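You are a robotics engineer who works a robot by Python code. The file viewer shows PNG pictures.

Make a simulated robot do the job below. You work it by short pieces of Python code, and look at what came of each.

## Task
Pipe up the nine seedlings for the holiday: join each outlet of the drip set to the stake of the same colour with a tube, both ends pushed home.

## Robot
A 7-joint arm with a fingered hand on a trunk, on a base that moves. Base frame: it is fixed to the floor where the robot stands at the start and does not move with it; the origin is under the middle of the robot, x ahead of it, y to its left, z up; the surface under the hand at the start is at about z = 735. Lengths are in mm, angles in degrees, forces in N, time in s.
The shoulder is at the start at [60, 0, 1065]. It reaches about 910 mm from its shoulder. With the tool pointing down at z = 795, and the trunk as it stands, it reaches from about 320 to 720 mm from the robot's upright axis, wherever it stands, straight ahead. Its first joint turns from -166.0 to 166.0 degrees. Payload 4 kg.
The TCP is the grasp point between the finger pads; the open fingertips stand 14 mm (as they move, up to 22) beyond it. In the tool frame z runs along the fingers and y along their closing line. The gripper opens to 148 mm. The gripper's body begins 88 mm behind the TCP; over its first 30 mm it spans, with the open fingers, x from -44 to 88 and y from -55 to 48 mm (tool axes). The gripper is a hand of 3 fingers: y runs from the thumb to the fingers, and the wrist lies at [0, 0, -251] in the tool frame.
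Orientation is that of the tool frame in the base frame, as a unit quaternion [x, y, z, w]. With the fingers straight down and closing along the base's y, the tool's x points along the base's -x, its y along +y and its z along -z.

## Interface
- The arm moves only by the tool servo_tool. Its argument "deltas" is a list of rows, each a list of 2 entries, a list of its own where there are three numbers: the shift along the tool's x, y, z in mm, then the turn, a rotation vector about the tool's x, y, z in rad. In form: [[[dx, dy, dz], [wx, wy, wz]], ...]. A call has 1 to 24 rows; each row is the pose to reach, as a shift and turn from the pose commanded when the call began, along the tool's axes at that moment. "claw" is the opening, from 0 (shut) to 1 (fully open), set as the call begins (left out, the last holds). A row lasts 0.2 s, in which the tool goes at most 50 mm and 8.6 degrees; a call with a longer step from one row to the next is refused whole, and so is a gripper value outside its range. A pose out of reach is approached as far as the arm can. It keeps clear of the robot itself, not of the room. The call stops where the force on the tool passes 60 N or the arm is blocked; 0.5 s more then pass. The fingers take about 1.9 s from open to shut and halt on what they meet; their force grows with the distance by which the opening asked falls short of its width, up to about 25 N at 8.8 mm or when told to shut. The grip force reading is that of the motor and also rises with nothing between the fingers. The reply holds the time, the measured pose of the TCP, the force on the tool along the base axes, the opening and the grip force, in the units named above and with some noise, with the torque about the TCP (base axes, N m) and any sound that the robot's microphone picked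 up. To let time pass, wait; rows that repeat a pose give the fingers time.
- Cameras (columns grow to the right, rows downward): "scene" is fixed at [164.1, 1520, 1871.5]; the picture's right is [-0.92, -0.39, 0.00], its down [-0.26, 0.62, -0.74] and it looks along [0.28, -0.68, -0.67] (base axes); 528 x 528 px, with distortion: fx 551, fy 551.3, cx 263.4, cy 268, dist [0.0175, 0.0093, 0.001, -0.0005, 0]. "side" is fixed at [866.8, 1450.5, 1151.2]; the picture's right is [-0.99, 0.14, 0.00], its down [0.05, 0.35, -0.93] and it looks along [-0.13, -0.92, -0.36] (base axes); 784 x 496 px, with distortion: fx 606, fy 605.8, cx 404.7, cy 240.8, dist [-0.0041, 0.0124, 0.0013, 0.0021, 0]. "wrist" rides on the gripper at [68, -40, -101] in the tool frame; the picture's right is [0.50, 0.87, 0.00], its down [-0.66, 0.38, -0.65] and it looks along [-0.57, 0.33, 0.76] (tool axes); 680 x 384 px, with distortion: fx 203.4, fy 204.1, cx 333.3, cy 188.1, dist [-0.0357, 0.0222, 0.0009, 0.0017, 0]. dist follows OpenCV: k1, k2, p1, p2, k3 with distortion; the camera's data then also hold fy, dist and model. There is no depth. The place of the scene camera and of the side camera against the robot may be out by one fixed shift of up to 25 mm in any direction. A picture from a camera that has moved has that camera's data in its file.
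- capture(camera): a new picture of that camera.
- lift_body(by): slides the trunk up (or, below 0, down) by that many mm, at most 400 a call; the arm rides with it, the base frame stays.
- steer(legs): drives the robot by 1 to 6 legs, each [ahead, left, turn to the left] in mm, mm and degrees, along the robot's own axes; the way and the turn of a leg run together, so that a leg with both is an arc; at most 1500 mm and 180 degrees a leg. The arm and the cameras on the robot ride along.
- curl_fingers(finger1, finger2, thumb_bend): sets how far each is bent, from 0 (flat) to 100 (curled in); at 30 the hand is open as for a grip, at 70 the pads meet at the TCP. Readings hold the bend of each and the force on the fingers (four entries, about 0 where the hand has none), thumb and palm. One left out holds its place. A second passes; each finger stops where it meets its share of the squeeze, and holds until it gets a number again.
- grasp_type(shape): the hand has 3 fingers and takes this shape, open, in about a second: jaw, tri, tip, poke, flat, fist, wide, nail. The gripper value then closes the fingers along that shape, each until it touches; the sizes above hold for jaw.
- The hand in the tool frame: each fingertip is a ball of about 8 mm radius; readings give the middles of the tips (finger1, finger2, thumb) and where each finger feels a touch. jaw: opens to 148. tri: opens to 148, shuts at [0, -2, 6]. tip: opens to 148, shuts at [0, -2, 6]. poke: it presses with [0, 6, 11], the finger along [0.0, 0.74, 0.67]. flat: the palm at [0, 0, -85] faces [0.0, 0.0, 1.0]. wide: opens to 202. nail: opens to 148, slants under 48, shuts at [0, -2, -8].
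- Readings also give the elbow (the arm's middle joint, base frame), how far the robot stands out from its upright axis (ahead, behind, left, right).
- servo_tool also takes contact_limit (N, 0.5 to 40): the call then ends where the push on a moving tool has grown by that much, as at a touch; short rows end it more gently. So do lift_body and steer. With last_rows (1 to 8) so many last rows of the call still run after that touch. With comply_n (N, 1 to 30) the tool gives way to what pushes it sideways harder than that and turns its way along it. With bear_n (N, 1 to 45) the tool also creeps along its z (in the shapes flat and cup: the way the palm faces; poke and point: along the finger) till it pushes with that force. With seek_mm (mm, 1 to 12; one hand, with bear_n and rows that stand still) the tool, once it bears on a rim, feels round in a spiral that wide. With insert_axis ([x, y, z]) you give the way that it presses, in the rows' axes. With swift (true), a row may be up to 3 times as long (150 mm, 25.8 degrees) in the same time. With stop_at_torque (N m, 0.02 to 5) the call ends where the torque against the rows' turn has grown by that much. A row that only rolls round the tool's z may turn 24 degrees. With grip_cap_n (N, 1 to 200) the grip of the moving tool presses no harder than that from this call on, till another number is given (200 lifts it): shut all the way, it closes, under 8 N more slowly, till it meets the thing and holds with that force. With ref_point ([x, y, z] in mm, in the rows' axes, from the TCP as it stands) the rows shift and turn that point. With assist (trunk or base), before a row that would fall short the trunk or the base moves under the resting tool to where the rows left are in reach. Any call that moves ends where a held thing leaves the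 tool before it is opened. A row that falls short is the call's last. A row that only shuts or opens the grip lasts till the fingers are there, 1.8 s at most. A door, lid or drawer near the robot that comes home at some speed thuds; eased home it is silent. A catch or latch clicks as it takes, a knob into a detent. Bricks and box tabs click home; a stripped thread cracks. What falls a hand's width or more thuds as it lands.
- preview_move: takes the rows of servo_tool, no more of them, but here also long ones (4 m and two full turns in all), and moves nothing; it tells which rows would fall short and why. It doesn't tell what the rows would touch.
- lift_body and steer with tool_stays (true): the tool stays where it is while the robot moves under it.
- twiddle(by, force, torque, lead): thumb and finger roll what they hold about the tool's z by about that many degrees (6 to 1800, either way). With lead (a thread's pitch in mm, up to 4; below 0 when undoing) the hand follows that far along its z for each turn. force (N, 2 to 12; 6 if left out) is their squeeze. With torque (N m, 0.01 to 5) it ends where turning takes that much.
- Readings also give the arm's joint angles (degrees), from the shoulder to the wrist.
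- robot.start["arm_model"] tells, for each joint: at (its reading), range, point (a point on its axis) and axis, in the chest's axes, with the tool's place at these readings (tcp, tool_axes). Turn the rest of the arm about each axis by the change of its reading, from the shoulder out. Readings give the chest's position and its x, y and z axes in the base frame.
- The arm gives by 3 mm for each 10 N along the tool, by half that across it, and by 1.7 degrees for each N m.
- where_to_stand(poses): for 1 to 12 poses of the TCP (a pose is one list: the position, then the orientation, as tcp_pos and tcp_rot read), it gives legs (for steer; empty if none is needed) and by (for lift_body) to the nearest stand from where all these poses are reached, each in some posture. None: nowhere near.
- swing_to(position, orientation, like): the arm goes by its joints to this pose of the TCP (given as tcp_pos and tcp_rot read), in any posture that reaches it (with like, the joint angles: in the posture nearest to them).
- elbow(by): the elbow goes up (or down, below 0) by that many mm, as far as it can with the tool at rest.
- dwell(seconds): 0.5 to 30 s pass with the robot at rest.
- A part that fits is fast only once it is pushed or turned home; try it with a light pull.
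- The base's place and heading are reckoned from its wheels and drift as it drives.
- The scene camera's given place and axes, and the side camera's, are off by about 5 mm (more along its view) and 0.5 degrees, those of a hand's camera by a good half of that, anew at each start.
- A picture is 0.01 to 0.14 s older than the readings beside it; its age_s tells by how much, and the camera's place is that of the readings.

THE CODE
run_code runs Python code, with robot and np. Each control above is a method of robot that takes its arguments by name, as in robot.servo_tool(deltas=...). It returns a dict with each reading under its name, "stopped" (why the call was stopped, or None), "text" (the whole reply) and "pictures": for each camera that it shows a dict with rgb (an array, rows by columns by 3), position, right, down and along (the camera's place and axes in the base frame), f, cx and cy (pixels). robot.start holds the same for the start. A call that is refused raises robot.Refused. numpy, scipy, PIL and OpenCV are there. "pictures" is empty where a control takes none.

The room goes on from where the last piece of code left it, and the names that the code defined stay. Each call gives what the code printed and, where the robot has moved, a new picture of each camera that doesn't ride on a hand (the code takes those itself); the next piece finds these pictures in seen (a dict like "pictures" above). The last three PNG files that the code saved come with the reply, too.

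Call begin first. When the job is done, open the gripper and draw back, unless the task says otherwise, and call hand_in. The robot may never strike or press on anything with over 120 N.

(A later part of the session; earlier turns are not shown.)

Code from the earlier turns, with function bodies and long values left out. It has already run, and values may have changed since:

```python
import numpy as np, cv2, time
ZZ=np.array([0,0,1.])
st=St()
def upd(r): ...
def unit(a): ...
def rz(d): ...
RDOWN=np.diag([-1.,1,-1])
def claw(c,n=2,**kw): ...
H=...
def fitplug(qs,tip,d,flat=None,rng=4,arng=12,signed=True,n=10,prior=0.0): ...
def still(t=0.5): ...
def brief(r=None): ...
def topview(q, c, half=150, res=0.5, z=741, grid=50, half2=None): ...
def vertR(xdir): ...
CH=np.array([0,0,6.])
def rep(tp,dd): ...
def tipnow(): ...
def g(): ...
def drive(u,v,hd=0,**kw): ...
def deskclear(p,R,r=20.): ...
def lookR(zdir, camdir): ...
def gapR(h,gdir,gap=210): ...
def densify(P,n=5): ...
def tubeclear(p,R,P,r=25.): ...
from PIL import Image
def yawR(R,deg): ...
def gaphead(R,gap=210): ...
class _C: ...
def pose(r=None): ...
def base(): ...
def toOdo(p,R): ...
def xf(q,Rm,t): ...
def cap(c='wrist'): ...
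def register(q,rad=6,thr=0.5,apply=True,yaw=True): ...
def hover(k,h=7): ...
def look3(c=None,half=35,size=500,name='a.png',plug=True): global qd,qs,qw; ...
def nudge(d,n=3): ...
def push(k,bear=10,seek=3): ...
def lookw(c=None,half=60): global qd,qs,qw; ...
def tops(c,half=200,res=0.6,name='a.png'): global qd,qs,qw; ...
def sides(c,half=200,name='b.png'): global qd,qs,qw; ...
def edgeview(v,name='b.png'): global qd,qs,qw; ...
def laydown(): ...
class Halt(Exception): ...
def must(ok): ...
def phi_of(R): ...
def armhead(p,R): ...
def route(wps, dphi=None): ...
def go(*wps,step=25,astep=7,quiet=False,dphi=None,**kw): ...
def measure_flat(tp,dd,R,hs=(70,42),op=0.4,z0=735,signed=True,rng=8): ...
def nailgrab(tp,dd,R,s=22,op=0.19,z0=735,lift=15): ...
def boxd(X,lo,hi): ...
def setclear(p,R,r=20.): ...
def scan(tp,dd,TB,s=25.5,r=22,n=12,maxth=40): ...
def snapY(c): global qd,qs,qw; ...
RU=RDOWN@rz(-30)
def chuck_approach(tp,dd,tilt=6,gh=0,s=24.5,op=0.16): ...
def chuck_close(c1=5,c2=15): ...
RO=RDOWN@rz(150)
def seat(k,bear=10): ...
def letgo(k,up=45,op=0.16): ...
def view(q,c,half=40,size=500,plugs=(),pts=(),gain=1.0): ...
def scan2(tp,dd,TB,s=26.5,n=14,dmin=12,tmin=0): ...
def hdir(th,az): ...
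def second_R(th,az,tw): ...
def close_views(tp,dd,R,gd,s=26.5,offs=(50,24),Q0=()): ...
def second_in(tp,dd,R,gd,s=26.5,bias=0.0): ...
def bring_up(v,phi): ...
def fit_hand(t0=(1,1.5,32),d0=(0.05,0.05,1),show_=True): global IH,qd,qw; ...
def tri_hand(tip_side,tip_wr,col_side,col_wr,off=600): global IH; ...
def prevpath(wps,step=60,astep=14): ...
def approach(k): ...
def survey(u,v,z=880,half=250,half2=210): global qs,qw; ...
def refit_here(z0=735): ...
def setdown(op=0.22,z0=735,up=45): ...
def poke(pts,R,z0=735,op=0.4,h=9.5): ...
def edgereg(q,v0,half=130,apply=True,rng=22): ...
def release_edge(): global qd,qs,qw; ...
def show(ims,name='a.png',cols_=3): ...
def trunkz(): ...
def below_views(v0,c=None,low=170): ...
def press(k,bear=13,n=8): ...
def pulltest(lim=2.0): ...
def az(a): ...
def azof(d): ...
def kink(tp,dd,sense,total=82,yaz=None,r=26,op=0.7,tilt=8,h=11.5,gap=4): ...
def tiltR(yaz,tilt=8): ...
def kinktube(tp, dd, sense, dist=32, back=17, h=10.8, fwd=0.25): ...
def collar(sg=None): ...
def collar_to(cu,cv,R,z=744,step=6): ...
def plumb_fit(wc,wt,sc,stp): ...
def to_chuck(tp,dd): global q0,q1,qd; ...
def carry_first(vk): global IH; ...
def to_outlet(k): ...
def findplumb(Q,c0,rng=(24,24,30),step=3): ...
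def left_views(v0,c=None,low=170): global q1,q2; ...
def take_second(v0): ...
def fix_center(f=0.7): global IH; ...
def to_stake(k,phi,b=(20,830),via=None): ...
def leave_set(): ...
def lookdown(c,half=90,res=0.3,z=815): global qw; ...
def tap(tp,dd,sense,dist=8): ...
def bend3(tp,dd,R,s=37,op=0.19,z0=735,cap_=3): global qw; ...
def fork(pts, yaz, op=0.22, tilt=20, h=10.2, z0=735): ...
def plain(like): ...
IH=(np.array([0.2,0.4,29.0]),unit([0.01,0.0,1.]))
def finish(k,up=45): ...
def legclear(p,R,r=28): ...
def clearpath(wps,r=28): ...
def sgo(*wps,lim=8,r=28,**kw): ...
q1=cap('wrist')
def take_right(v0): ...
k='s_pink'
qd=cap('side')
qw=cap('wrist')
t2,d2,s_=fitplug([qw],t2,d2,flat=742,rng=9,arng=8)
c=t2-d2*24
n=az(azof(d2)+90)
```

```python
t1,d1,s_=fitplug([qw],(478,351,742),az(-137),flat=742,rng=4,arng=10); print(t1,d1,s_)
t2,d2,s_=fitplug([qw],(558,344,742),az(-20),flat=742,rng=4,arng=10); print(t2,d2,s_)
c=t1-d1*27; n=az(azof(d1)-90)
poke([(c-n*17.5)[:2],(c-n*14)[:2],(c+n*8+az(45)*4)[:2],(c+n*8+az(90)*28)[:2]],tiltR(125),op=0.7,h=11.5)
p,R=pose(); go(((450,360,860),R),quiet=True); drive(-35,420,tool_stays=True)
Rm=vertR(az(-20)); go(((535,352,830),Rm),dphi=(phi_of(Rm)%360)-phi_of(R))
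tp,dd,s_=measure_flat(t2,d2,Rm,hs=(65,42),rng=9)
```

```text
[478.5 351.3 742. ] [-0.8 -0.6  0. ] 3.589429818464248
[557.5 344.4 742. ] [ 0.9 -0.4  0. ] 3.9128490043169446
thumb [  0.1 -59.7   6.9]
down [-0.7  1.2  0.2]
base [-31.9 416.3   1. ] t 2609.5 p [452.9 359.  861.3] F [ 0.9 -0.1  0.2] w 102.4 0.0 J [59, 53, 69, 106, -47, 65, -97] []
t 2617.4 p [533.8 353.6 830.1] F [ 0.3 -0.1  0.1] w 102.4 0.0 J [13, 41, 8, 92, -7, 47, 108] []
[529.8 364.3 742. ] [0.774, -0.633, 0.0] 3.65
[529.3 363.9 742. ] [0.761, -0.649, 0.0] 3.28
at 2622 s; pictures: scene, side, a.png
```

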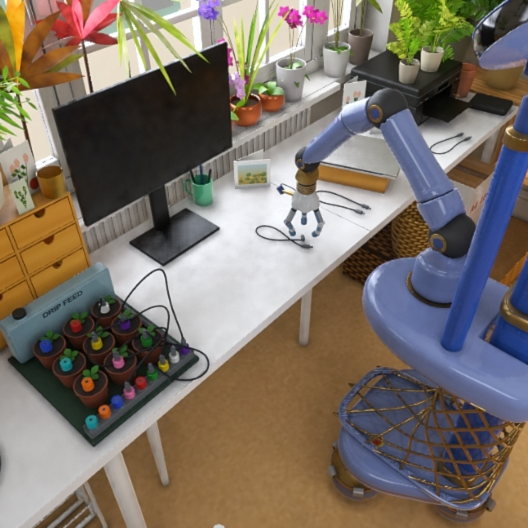

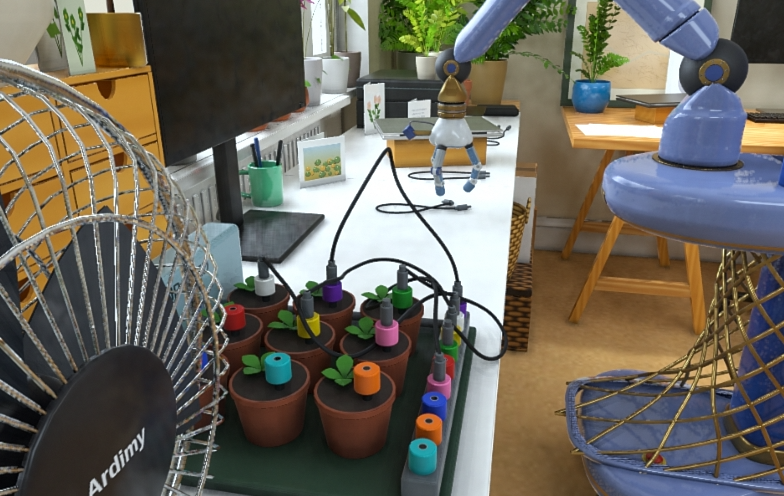

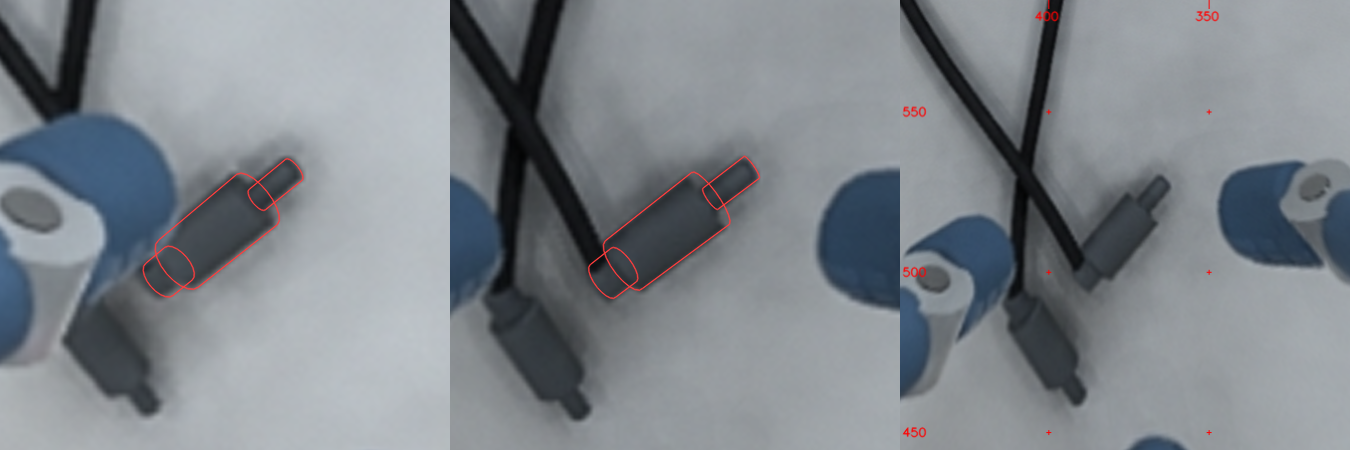

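```python
Rm=vertR(az(-46)); ok=nailgrab(tp,dd,Rm,s=20.5,op=0.17,lift=30); print(ok); still(); qw=cap('wrist'); p,R=pose(); brief()
Image.fromarray(view(qw,p,55,450,gain=1.3)).save('b.png')
```

```text
touch z 0.2 [[14.8, 10.6, -0.1], [-15.9, 9.2, 0.3], [-0.2, -20.3, -0.2]]
w 14.0 [[10.5, 7.5, -8.2], [-8.5, 5.8, -9.5], [-0.6, -15.2, -7.8]] [5.3, 1.5, 0.1, 0.0, 5.5, 0.0] [[7.7, 3.9, -9.1], [-7.7, 2.4, -10.7], [-1.3, -9.9, -8.6]]
True
t 2636.6 p [511.1 373.9 761.5] F [ 0.   0.1 -0.3] w 14.0 5.9 J [6, 45, 1, 99, -2, 36, 132] ['touch: [[7.1, 3.9, -8.6], [-7.4, 1.9, -11.1], [-0.9, -10.0, -9.1]]']
at 2637 s; pictures: scene, side, b.png
```

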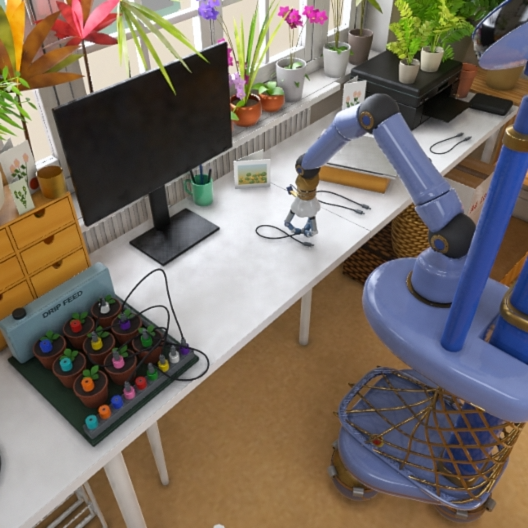

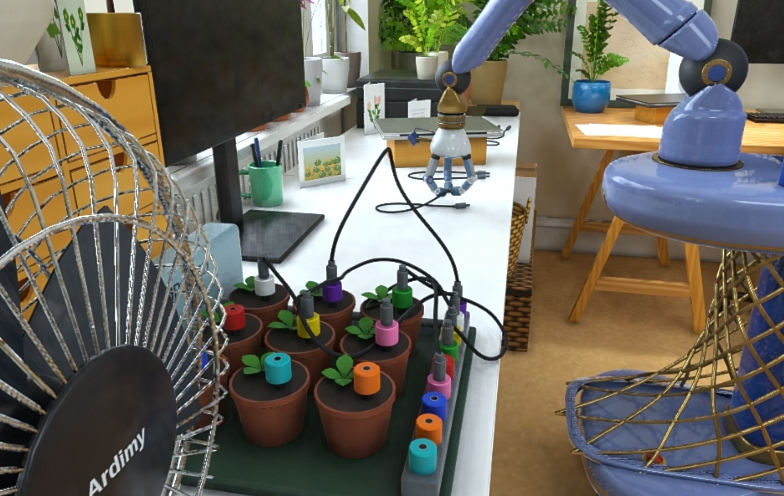

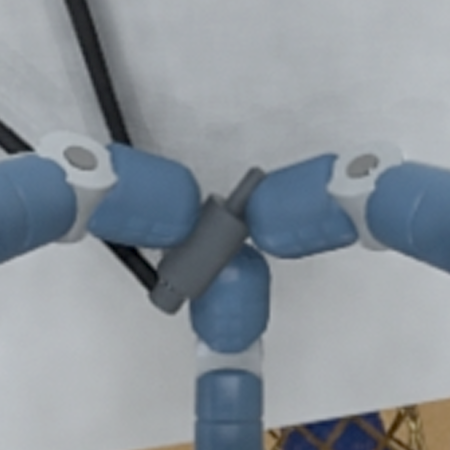

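```python
CS=-1
drive(-35,740,tool_stays=True); g()
go(((505,470,770),RDOWN@rz(245)),((515,670,765),RDOWN@rz(258)),step=14,astep=5); g(); qa=cap('scene')
Rf=RDOWN@rz(268)
go(((400,640,758),RDOWN@rz(262)),step=12,quiet=True); collar_to(305,600,Rf,z=748,step=10); still(0.5); g()
qw=cap('wrist'); edgereg(qw,600,half=100); qs=cap('scene'); qd=cap('side')
show([topview(qa,(470,560),half=220,res=0.75),topview(qs,(470,560),half=220,res=0.75),topview(qw,(470,560),half=220,res=0.75)],'a.png')
```

```text
base [-37.1 733.5   0.7] t 2647.4 p [509.6 366.  761.1] F [-0.5  0.7 -0.6] w 13.4 6.3 J [39, 63, 2, 61, -2, 56, 100] ['touch: [[6.9, 4.0, -8.8], [-8.0, 2.3, -11.1], [-1.0, -9.7, -9.0]]']
w 13.4 [[10.5, 7.5, -8.2], [-8.5, 5.8, -9.5], [-0.6, -15.2, -7.8]] [5.1, 1.8] 6.2
t 2652.6 p [514.8 671.  766.4] F [ 0.6 -0.1  0. ] w 11.6 6.2 J [3, 46, -6, 96, 7, 38, 156] ['touch: [[5.9, 4.4, -7.6], [-7.9, 2.3, -11.5], [-1.0, -10.6, -9.5]]']
w 11.6 [[11.1, 7.9, -7.6], [-8.5, 5.8, -9.5], [-0.6, -15.2, -7.8]] [5.3, 2.3] 5.8
collar [304.9 600.6 755.6]
w 11.5 [[10.0, 8.3, -8.0], [-8.5, 5.8, -9.5], [-0.6, -15.2, -7.8]] [5.1, 2.2] 5.8
edge at 362.9 slope -1.09 deg, n=59, inside False, span 180
at 2661 s; pictures: scene, side, a.png
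```

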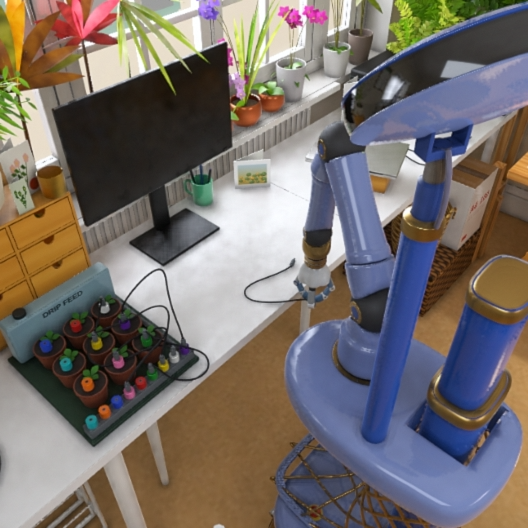

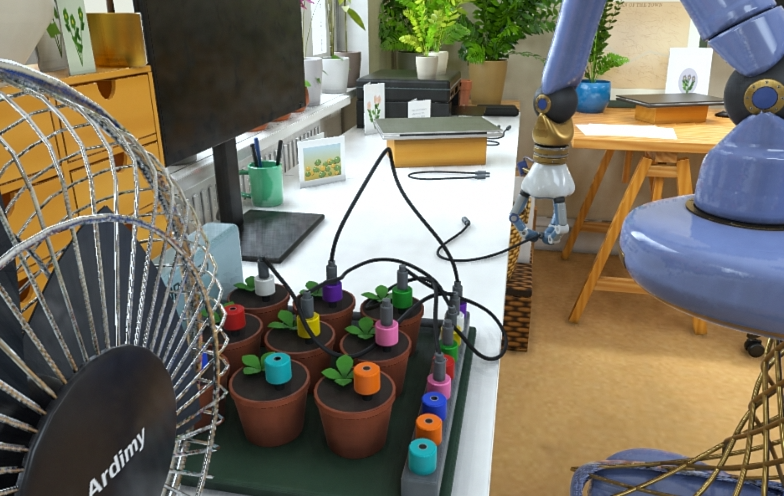

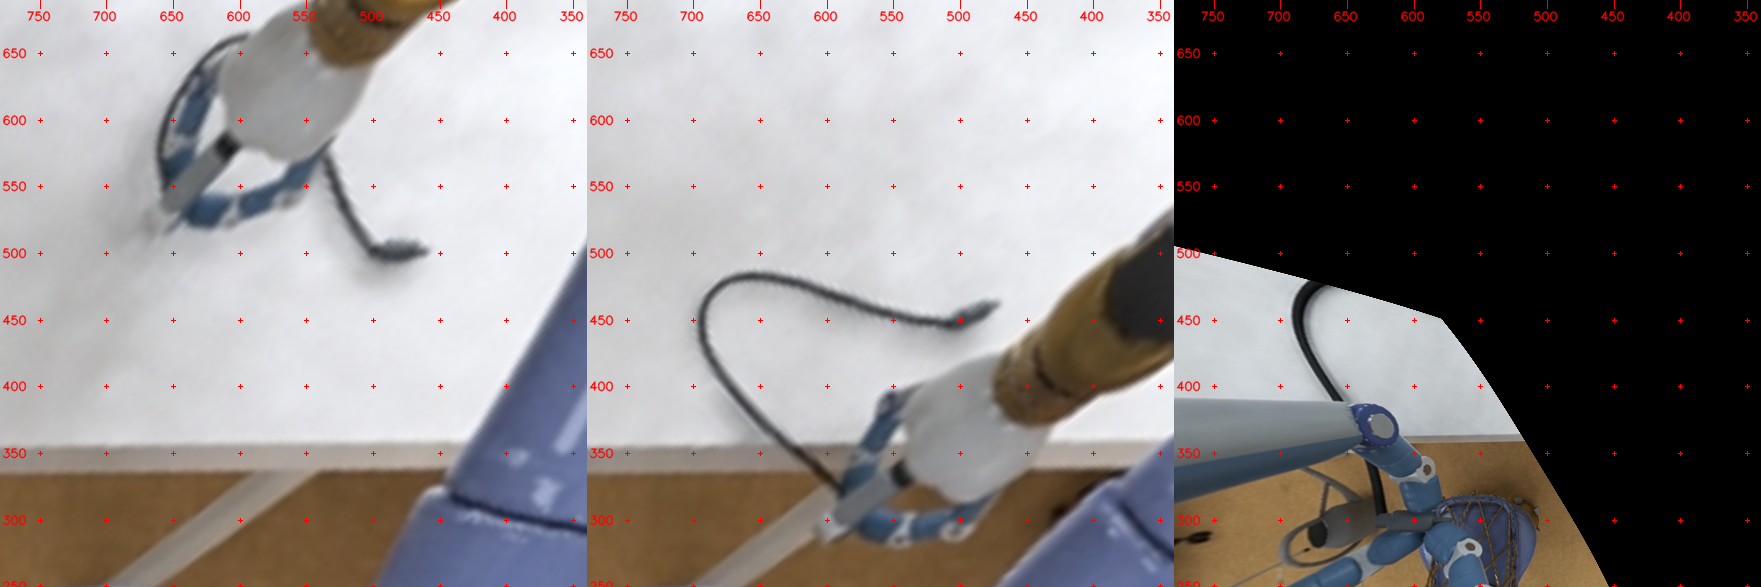

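```python
collar_to(312,680,Rf,z=744); collar_to(319,668,Rf,z=741); g(); still(0.5)
qw=cap('wrist'); qs=cap('scene')
show([topview(qs,(450,620),half=180,res=0.65),topview(qw,(450,620),half=180,res=0.65)],'a.png')
```

```text
collar [312.8 679.1 752.7]
collar [317.  668.3 748.2]
w 10.8 [[10.0, 8.3, -8.0], [-8.5, 5.8, -9.5], [-0.6, -15.2, -7.8]] [6.0, 3.1] 7.4
at 2669 s; pictures: scene, side, a.png
```

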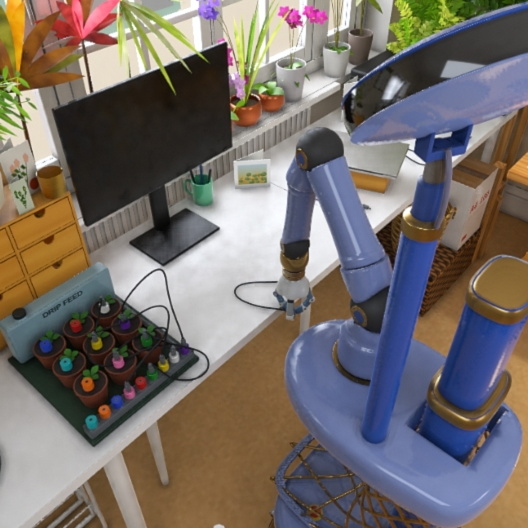

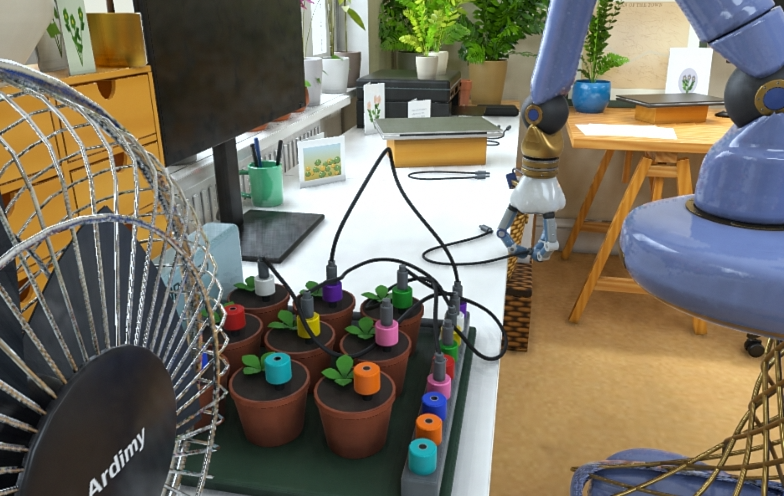

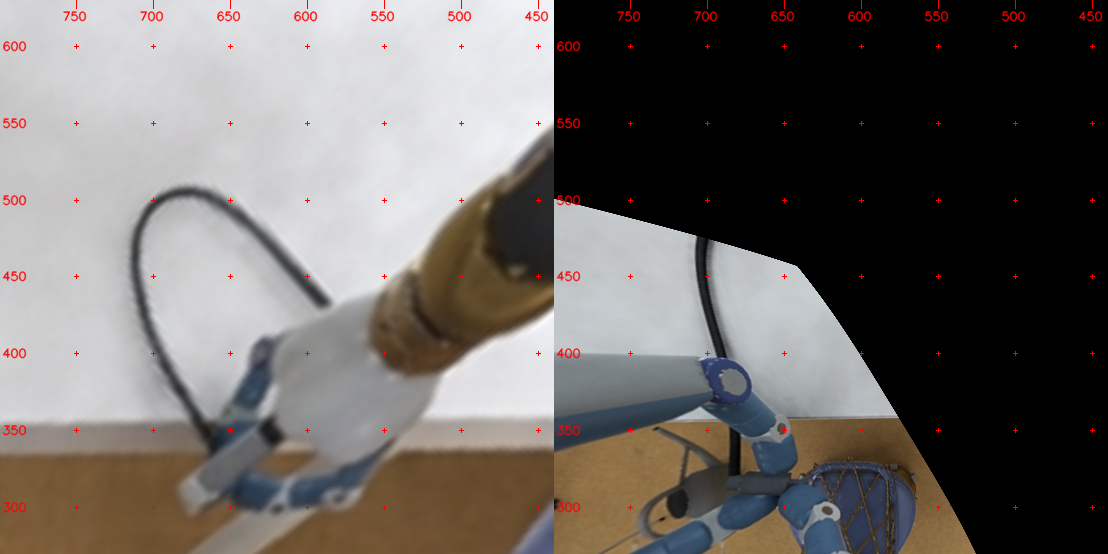

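```python
def release2():
    global qw,qd,qs
    c=collar(); c[2]=720
    claw(0.2,n=3,grip_cap_n=200); still(1.5)
    qd=cap('side'); qs=cap('scene'); qw=cap('wrist')
    show([view(qw,c,60,500),view(qd,c,70,500),view(qs,c+np.array([95,0,15]),170,500)],'b.png')
collar_to(322,668,Rf,z=739); release2()
```

```text
collar [322.6 668.9 748.5]
at 2674 s; pictures: scene, side, b.png
```

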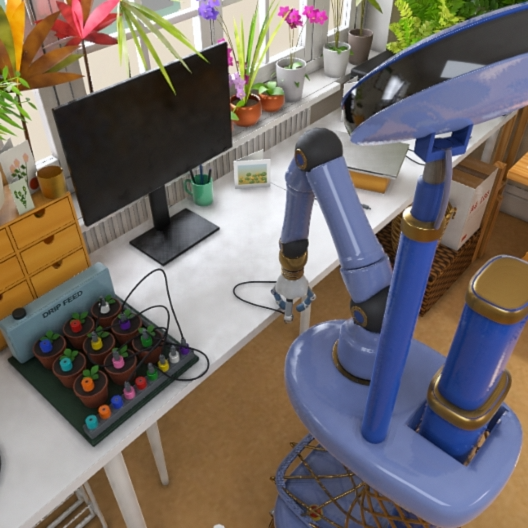

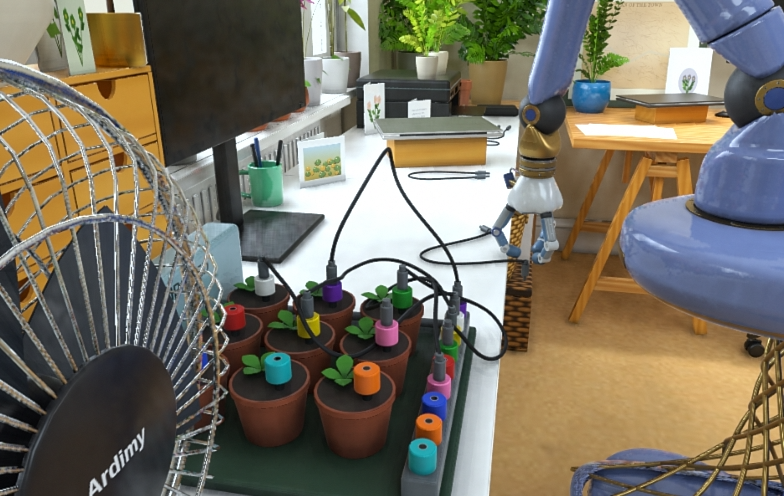

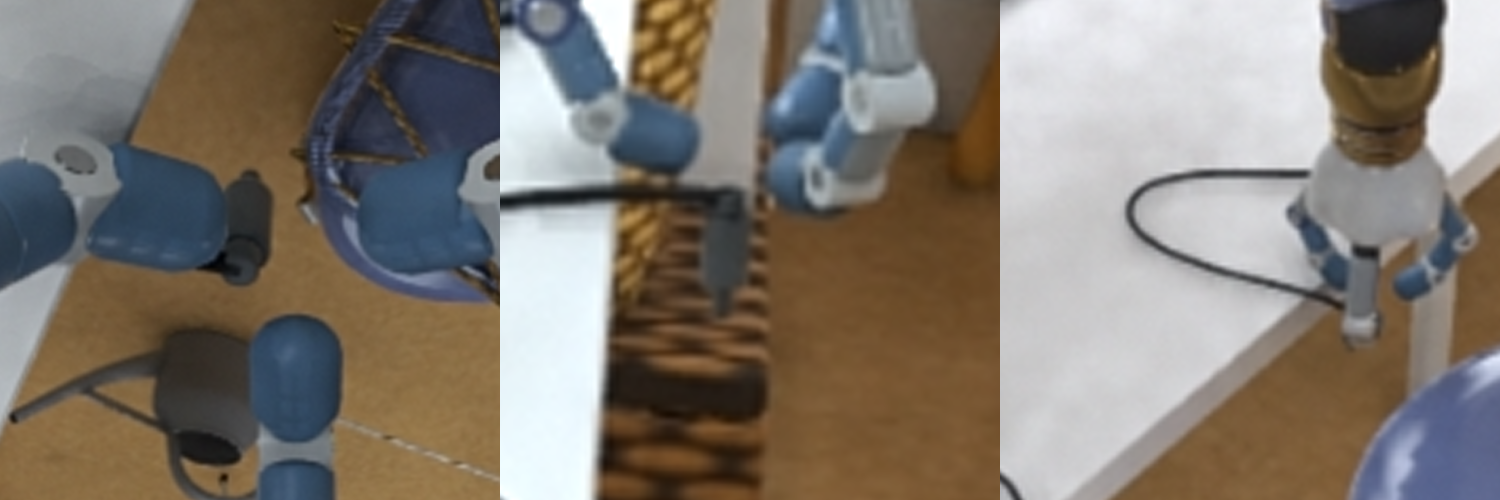

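```python
tp,dd=plumb_fit((238,270),(251,177),(729,192),(722,313))
tp,dd=to_chuck(tp,dd); dd=-ZZ*1.0; edgereg(q1,tp[1],half=80,apply=False)
c=tp-dd*26
for gh in (0,6,12):
    R,gd_=gapR(np.array([-np.sin(np.radians(8)),0,np.cos(np.radians(8))]),az(gh),210); print(gh,[round(float(deskclear(c+ZZ*dz-R@CH,R,20)[0]),1) for dz in (0,10,20)])
```

```text
[328.3 663.9 735.3] [327.9 663.5 697.8] [array([-1.6, -0.9]), array([ 0.7, -0.1])] [array([-1.1, -0.6]), array([ 0.6, -0.1])] 37.47747827245813
t 2687.2 p [320.9 662.8 800.5] F [ 0.5 -0.   0.9] w 44.0 0.2 J [68, 39, 62, 137, -60, 39, -78] []
[327.3 664.7 697.3] [ 0.  0. -1.] 1.4299501098355902
edge at 355.5 slope -1.27 deg, n=66, inside False, span 160
0 [7.6, 10.7, 14.0]
6 [4.9, 8.6, 12.5]
12 [2.5, 6.7, 11.1]
at 2688 s; pictures: scene, side, a.png
```

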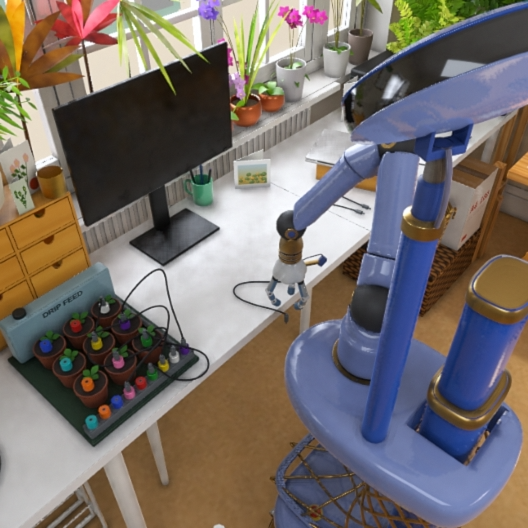

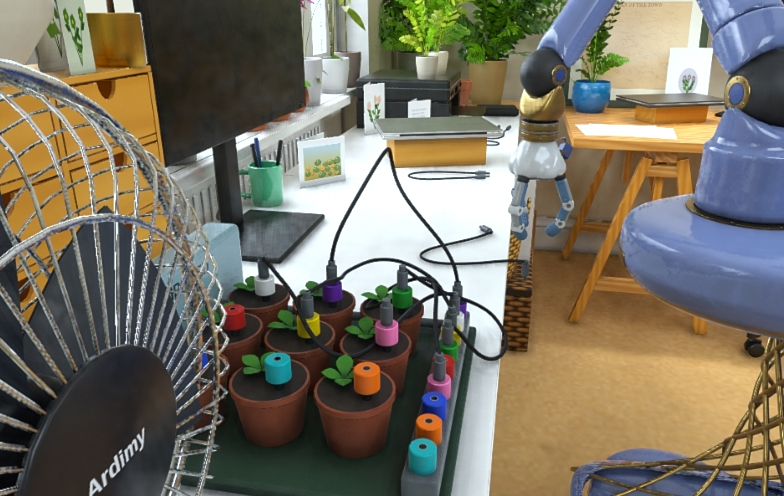

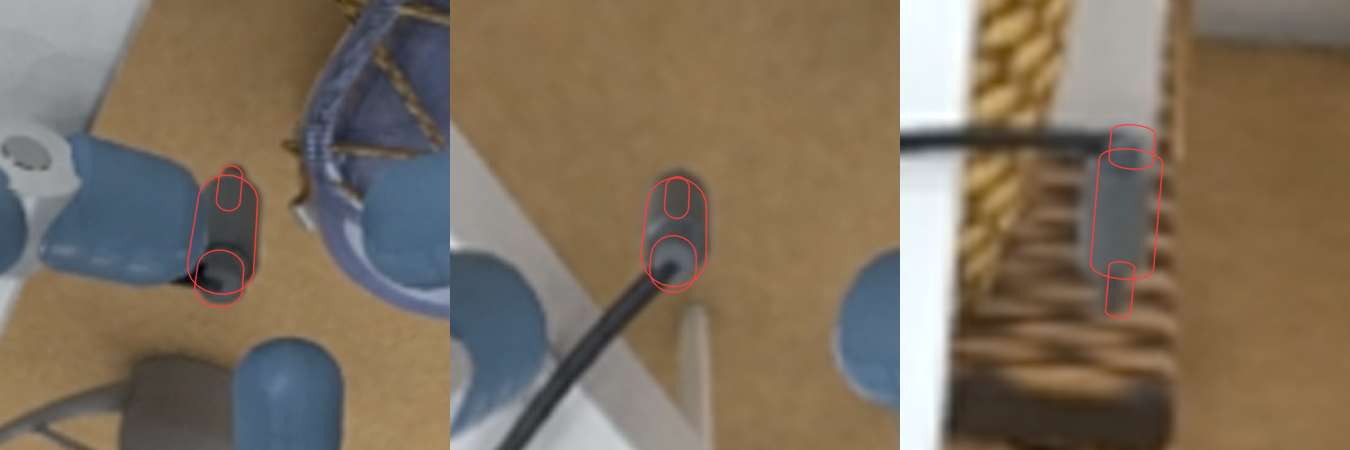

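```python
tp=np.array([326.6,664.4,697.2])
Rg=chuck_approach(tp,dd,tilt=9,gh=0,s=26,op=0.14); still(0.5)
q1=cap('wrist'); qd=cap('side'); rep(tp,dd); brief()
show([view(q,tp-dd*19,45,450,plugs=[(tp,dd)],gain=1.3) for q in (q1,qd)],'a.png')
```

```text
err [ 0.2  0.3 -0.2]
tip in tool [ 3.3  2.2 31.8] dir [0.14, 0.08, 0.99] theta 9 axis at z=6: [-0.3  0.2  6. ] s=26.1
t 2696.1 p [325.5 664.  729.2] F [-0.4 -0.1  0.3] w 20.5 0.0 J [57, 46, 44, 143, -106, 27, -38] []
at 2696 s; pictures: scene, side, a.png
```

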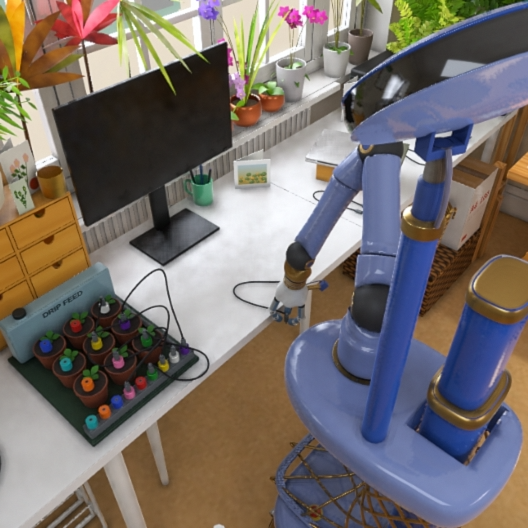

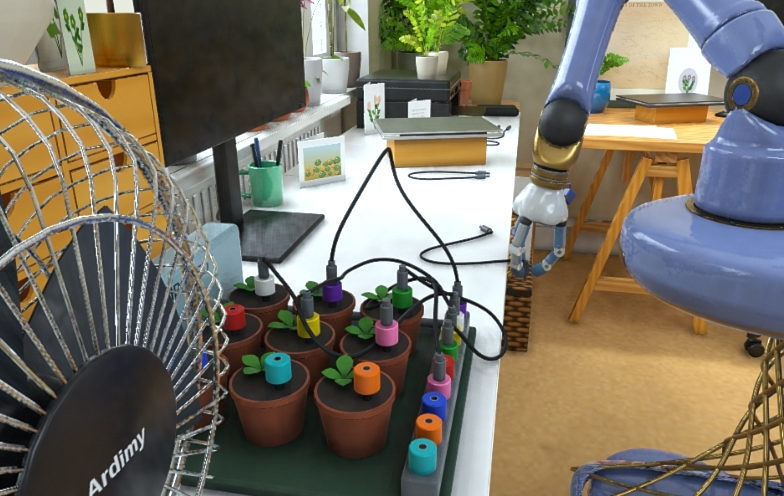

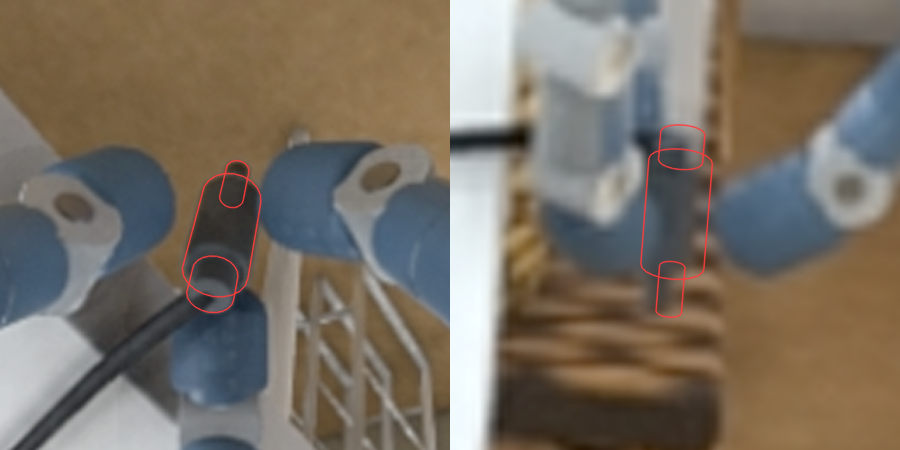

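```python
def carry_first(b=(-90,820),Rend=None,dphi=180):
    global IH
    Rend=RO if Rend is None else Rend
    IH=(np.array([0,0,30.5]),np.array([0,0,1.]))
    p,R=pose(); go((p+ZZ*40,R),step=8,quiet=True); g()
    if st.r['gripper_width']<6: raise Halt('lost')
    bu,bv,_=base(); dz=trunkz()-1040
    go(((345,p[1],950),RU),((335,p[1],1165),RU),((300,bv+40,1165),RU),step=18,quiet=True); g()
    drive(*b); 
    if abs(dz)>30: upd(robot.lift_body(by=-dz,tool_stays=True))
    go(((290,b[1]+30,1120),Rend),dphi=dphi,step=15,astep=7); g()
    go(((290,900,930),Rend),step=18); g()
    J=st.r['joint angles']
    if abs(J[0])>45 or abs(J[2])>60: plain([5,8,20,127,0,47,phi_of(Rend)%360-72])
    fit_hand((0,0,30.5),(0,0,1))
chuck_close(); carry_first()
```

```text
w 10.9 [[9.2, 6.3, 6.2], [-10.4, 6.0, 4.9], [0.5, -12.8, 4.9]] [4.8, 4.5] 4.4
w 9.9 [[9.1, 6.1, 5.9], [-10.4, 6.0, 4.9], [0.4, -12.4, 4.8]] [12.8, 13.0] 13.2
[[5.5, 3.2, 6.2], [-6.0, 2.1, 4.6], [-0.3, -6.8, 4.7]]
w 9.9 [[9.1, 6.1, 5.9], [-10.4, 6.0, 4.9], [0.4, -12.4, 4.8]] [12.9, 12.9] 13.3
w 9.4 [[9.1, 6.1, 5.9], [-9.6, 5.6, 4.9], [0.4, -12.4, 4.8]] [13.6, 12.9] 13.6
base [-87.6 816.5   0.9] t 2709.1 p [ 249.2  860.1 1164.6] F [0.3 0.2 0.1] w 9.4 14.9 J [103, 24, 133, 102, -17, 95, -88] ['touch: [[4.2, 2.5, 5.9], [-6.3, 3.1, 5.2], [-0.6, -7.6, 5.1]]']
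t 2715.8 p [ 289.4  852.3 1121. ] F [ 0.3  0.5 -0.9] w 9.4 15.1 J [113, 13, 129, 105, -10, 84, 78] ['touch: [[5.1, 2.6, 5.2], [-6.8, 2.9, 4.9], [-0.3, -6.9, 5.3]]']
w 9.4 [[9.1, 6.1, 5.9], [-9.6, 5.6, 4.9], [0.4, -12.4, 4.8]] [13.5, 12.9] 13.5
t 2718.6 p [291.  897.7 930. ] F [ 0.3  0.9 -0.6] w 9.4 14.9 J [110, -9, 120, 127, 11, 48, 63] ['touch: [[4.4, 3.2, 5.8], [-6.1, 2.8, 5.2], [0.6, -6.8, 4.8]]']
w 9.4 [[8.3, 6.1, 5.6], [-9.6, 5.6, 4.9], [0.4, -12.4, 4.8]] [13.5, 12.9] 13.6
Traceback (most recent call last):
  File "code296", line 16, in <module>
    chuck_close(); carry_first()
                   ~~~~~~~~~~~^^
  File "code296", line 14, in carry_first
    if abs(J[0])>45 or abs(J[2])>60: plain([5,8,20,127,0,47,phi_of(Rend)%360-72])
                                     ~~~~~^^^^^^^^^^^^^^^^^^^^^^^^^^^^^^^^^^^^^^^
  File "code276", line 2, in plain
    p,R=pose(); P,Qn=toOdo(p,R); r=upd(robot.swing_to(position=P,orientation=Qn,like=like)); brief(); print('elbow',toD(st.r['elbow']))
                                       ~~~~~~~~~~~~~~^^^^^^^^^^^^^^^^^^^^^^^^^^^^^^^^^^^^^
Refused: it found no way there; nothing moved
at 2719 s; pictures: scene, side
```

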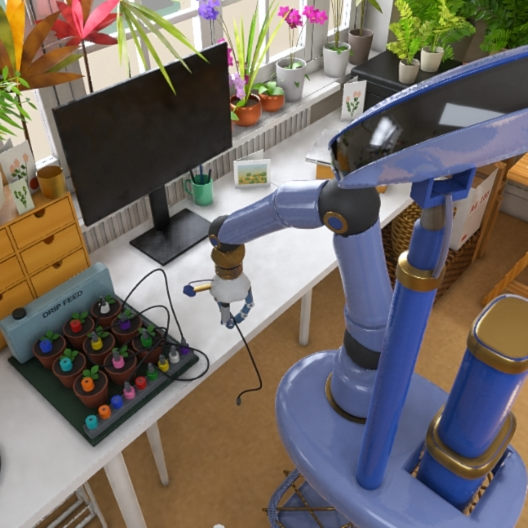

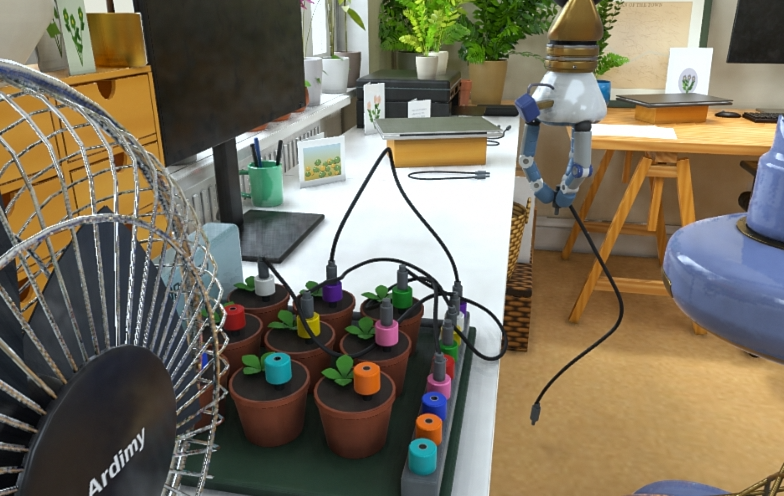

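```python
import inspect
print(IH, pose(), base())
```

```text
(array([ 0. ,  0. , 30.5]), array([0., 0., 1.])) (array([291. , 897.7, 930. ]), array([[ 0.9,  0.5,  0. ],
       [ 0.5, -0.9,  0. ],
       [ 0. , -0. , -1. ]])) (-87.43932312887502, 816.4746666445193, 0.8589837586926259)
at 2719 s; pictures: none, as the robot has not moved
```

```python
fit_hand((0,0,30.5),(0,0,1)); g(); print(st.r['joint angles'])
```

```text
w 9.4 [[8.3, 6.1, 5.6], [-9.6, 5.6, 4.9], [0.4, -12.4, 4.8]] [13.4, 12.8] 13.7
[110.2, -9.3, 119.6, 127.4, 10.9, 48.4, 63.2]
at 2721 s; pictures: scene, side, a.png
```

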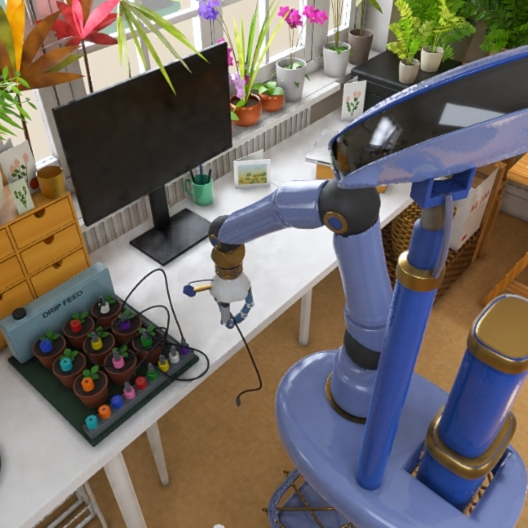

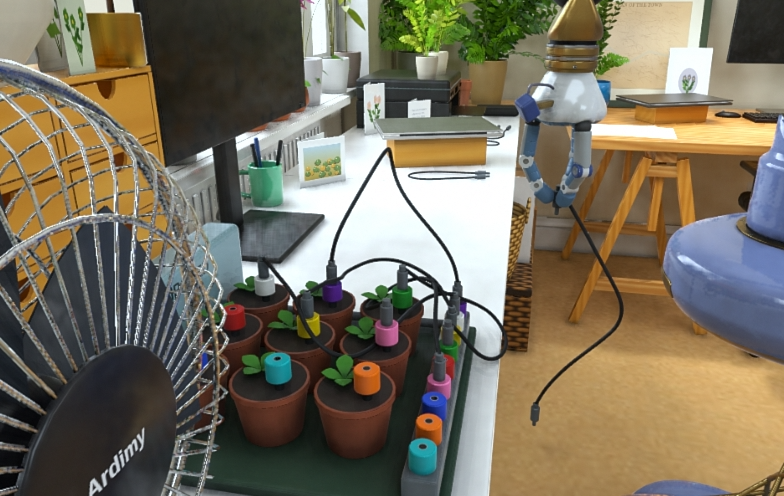

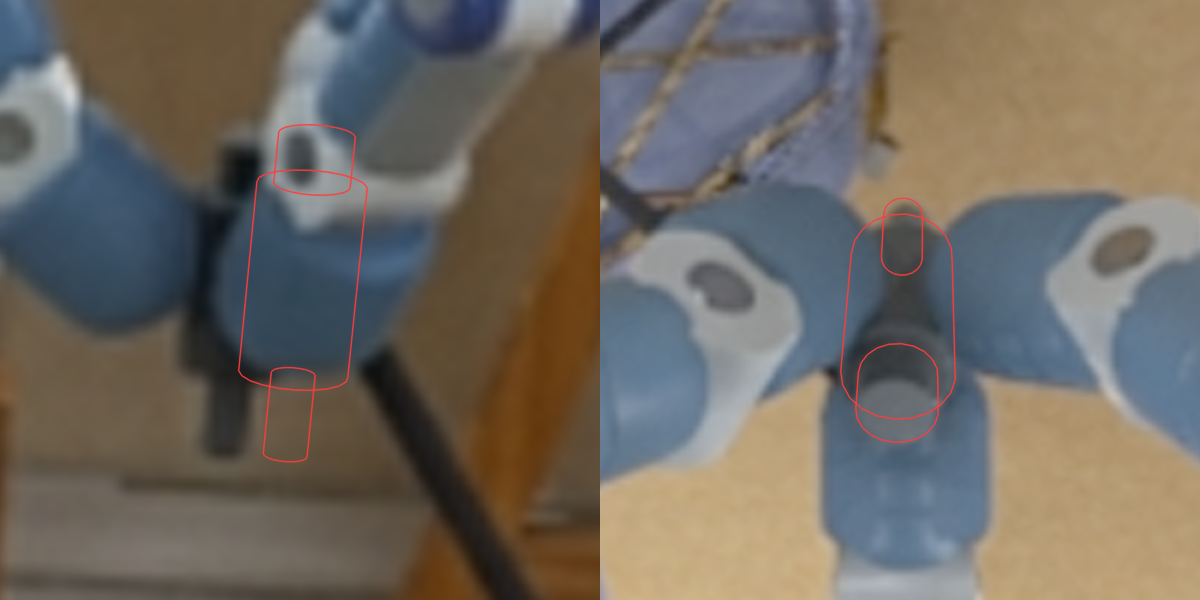

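```python
IH=(np.array([0,0.4,30.5]),np.array([0,0,1.])); k='o_red'; to_outlet(k); g()
```

```text
t 2725.9 p [ 410.  1102.4  886.9] F [-0.1 -1.1 -1.2] w 9.4 14.9 J [114, -49, 126, 86, 41, 66, 65] ['touch: [[3.3, 2.9, 5.9], [-5.7, 2.7, 5.1], [-0.4, -7.0, 5.4]]']
elbow [  97.3 1046.6 1245.7]
no holes
w 9.4 [[7.6, 7.1, 5.7], [-9.6, 5.6, 4.9], [0.4, -12.4, 4.8]] [13.5, 12.5] 13.5
at 2729 s; pictures: scene, side, a.png
```

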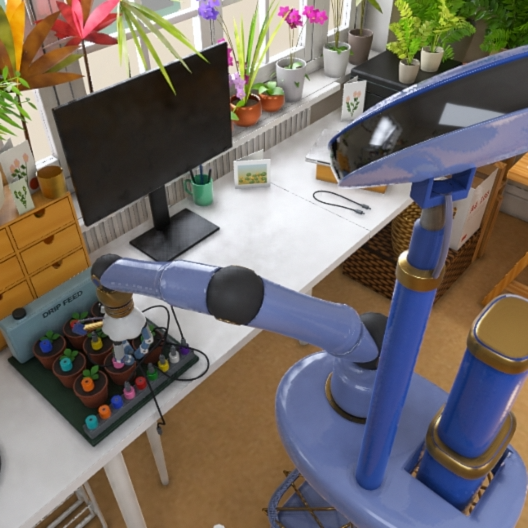

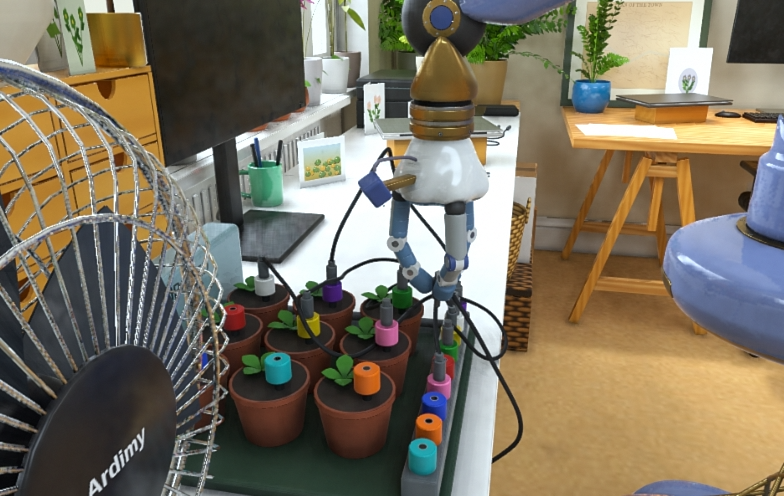

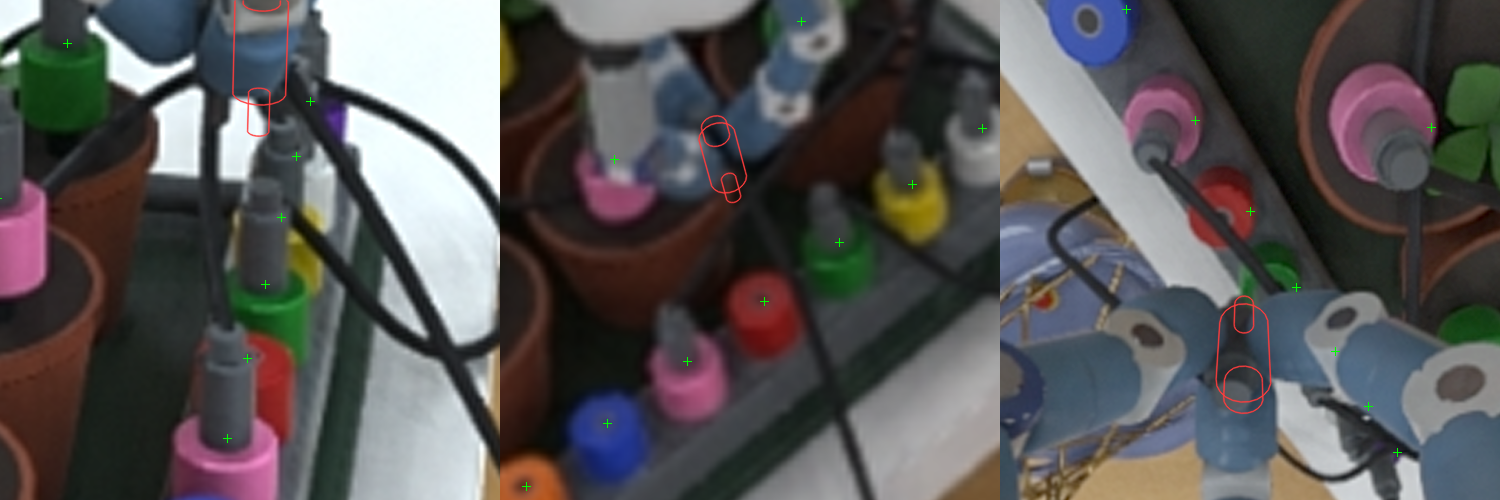

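```python
q=register(cap('wrist'),rad=20); q=register(cap('wrist'),rad=6); look3(H[k]+ZZ*30,half=60); print(pose()[0],base())
```

```text
reg [('o_blue', [11.5, -3.5])]
shift [11.5 -3.5] yaw 0.00 n 1
reg [('o_blue', [0.0, 0.0])]
shift [0. 0.] yaw 0.00 n 1
[ 421.3 1098.9  887. ] (-75.93932312887502, 812.9746666445193, 0.8589837586926259)
at 2731 s; pictures: scene, side, a.png
```

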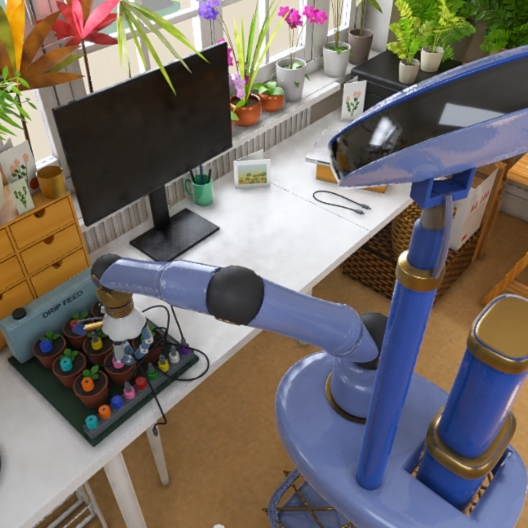

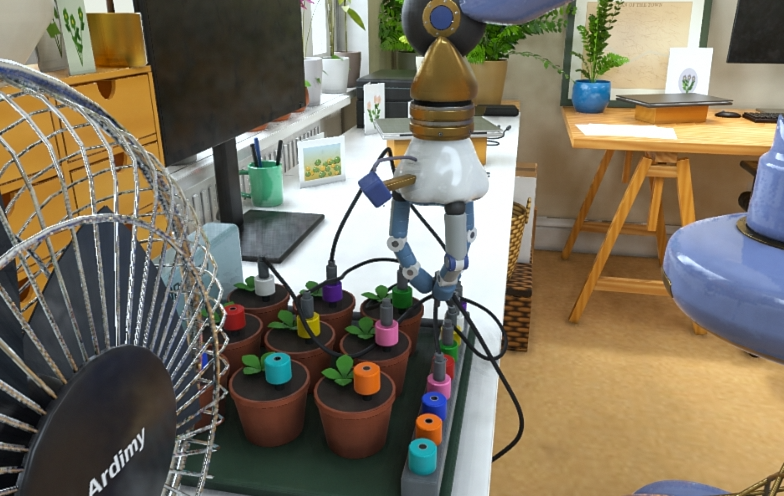

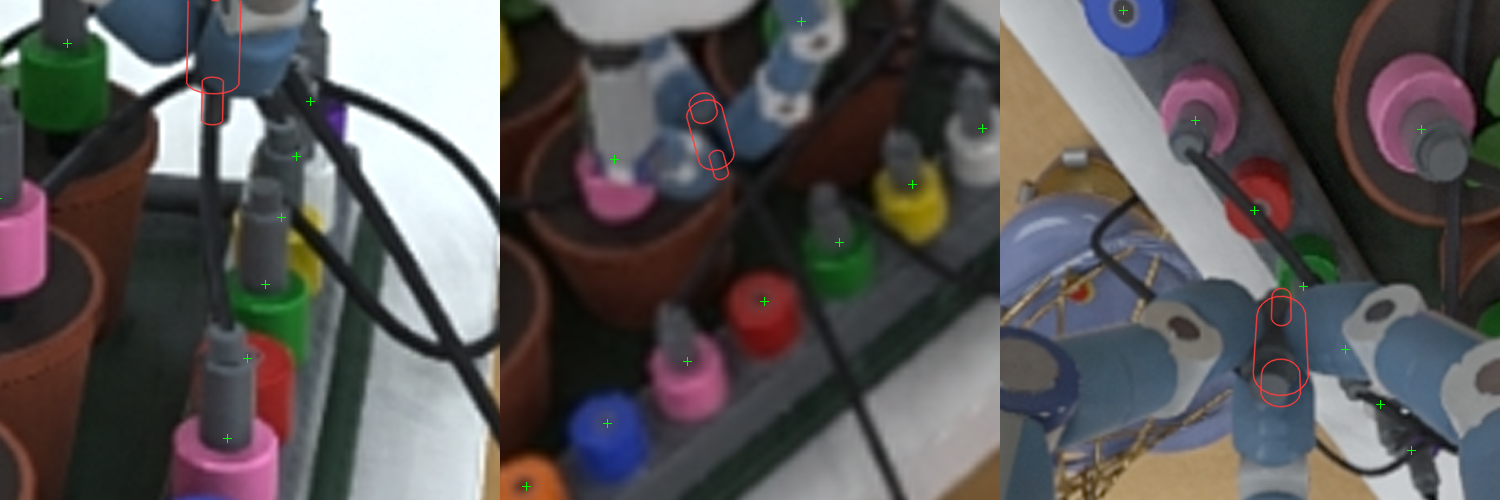

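```python
p,R=pose()
go(((397,1100,888),R),((397,1100,848),R),step=6,quiet=True); still(); print(tipnow()); g()
look3(H[k]+ZZ*25,half=50)
```

```text
[ 396.7 1098.2  820.2]
w 9.4 [[7.6, 7.1, 5.7], [-9.6, 5.6, 4.9], [0.4, -12.4, 4.8]] [13.6, 12.5] 13.5
at 2735 s; pictures: scene, side, a.png
```

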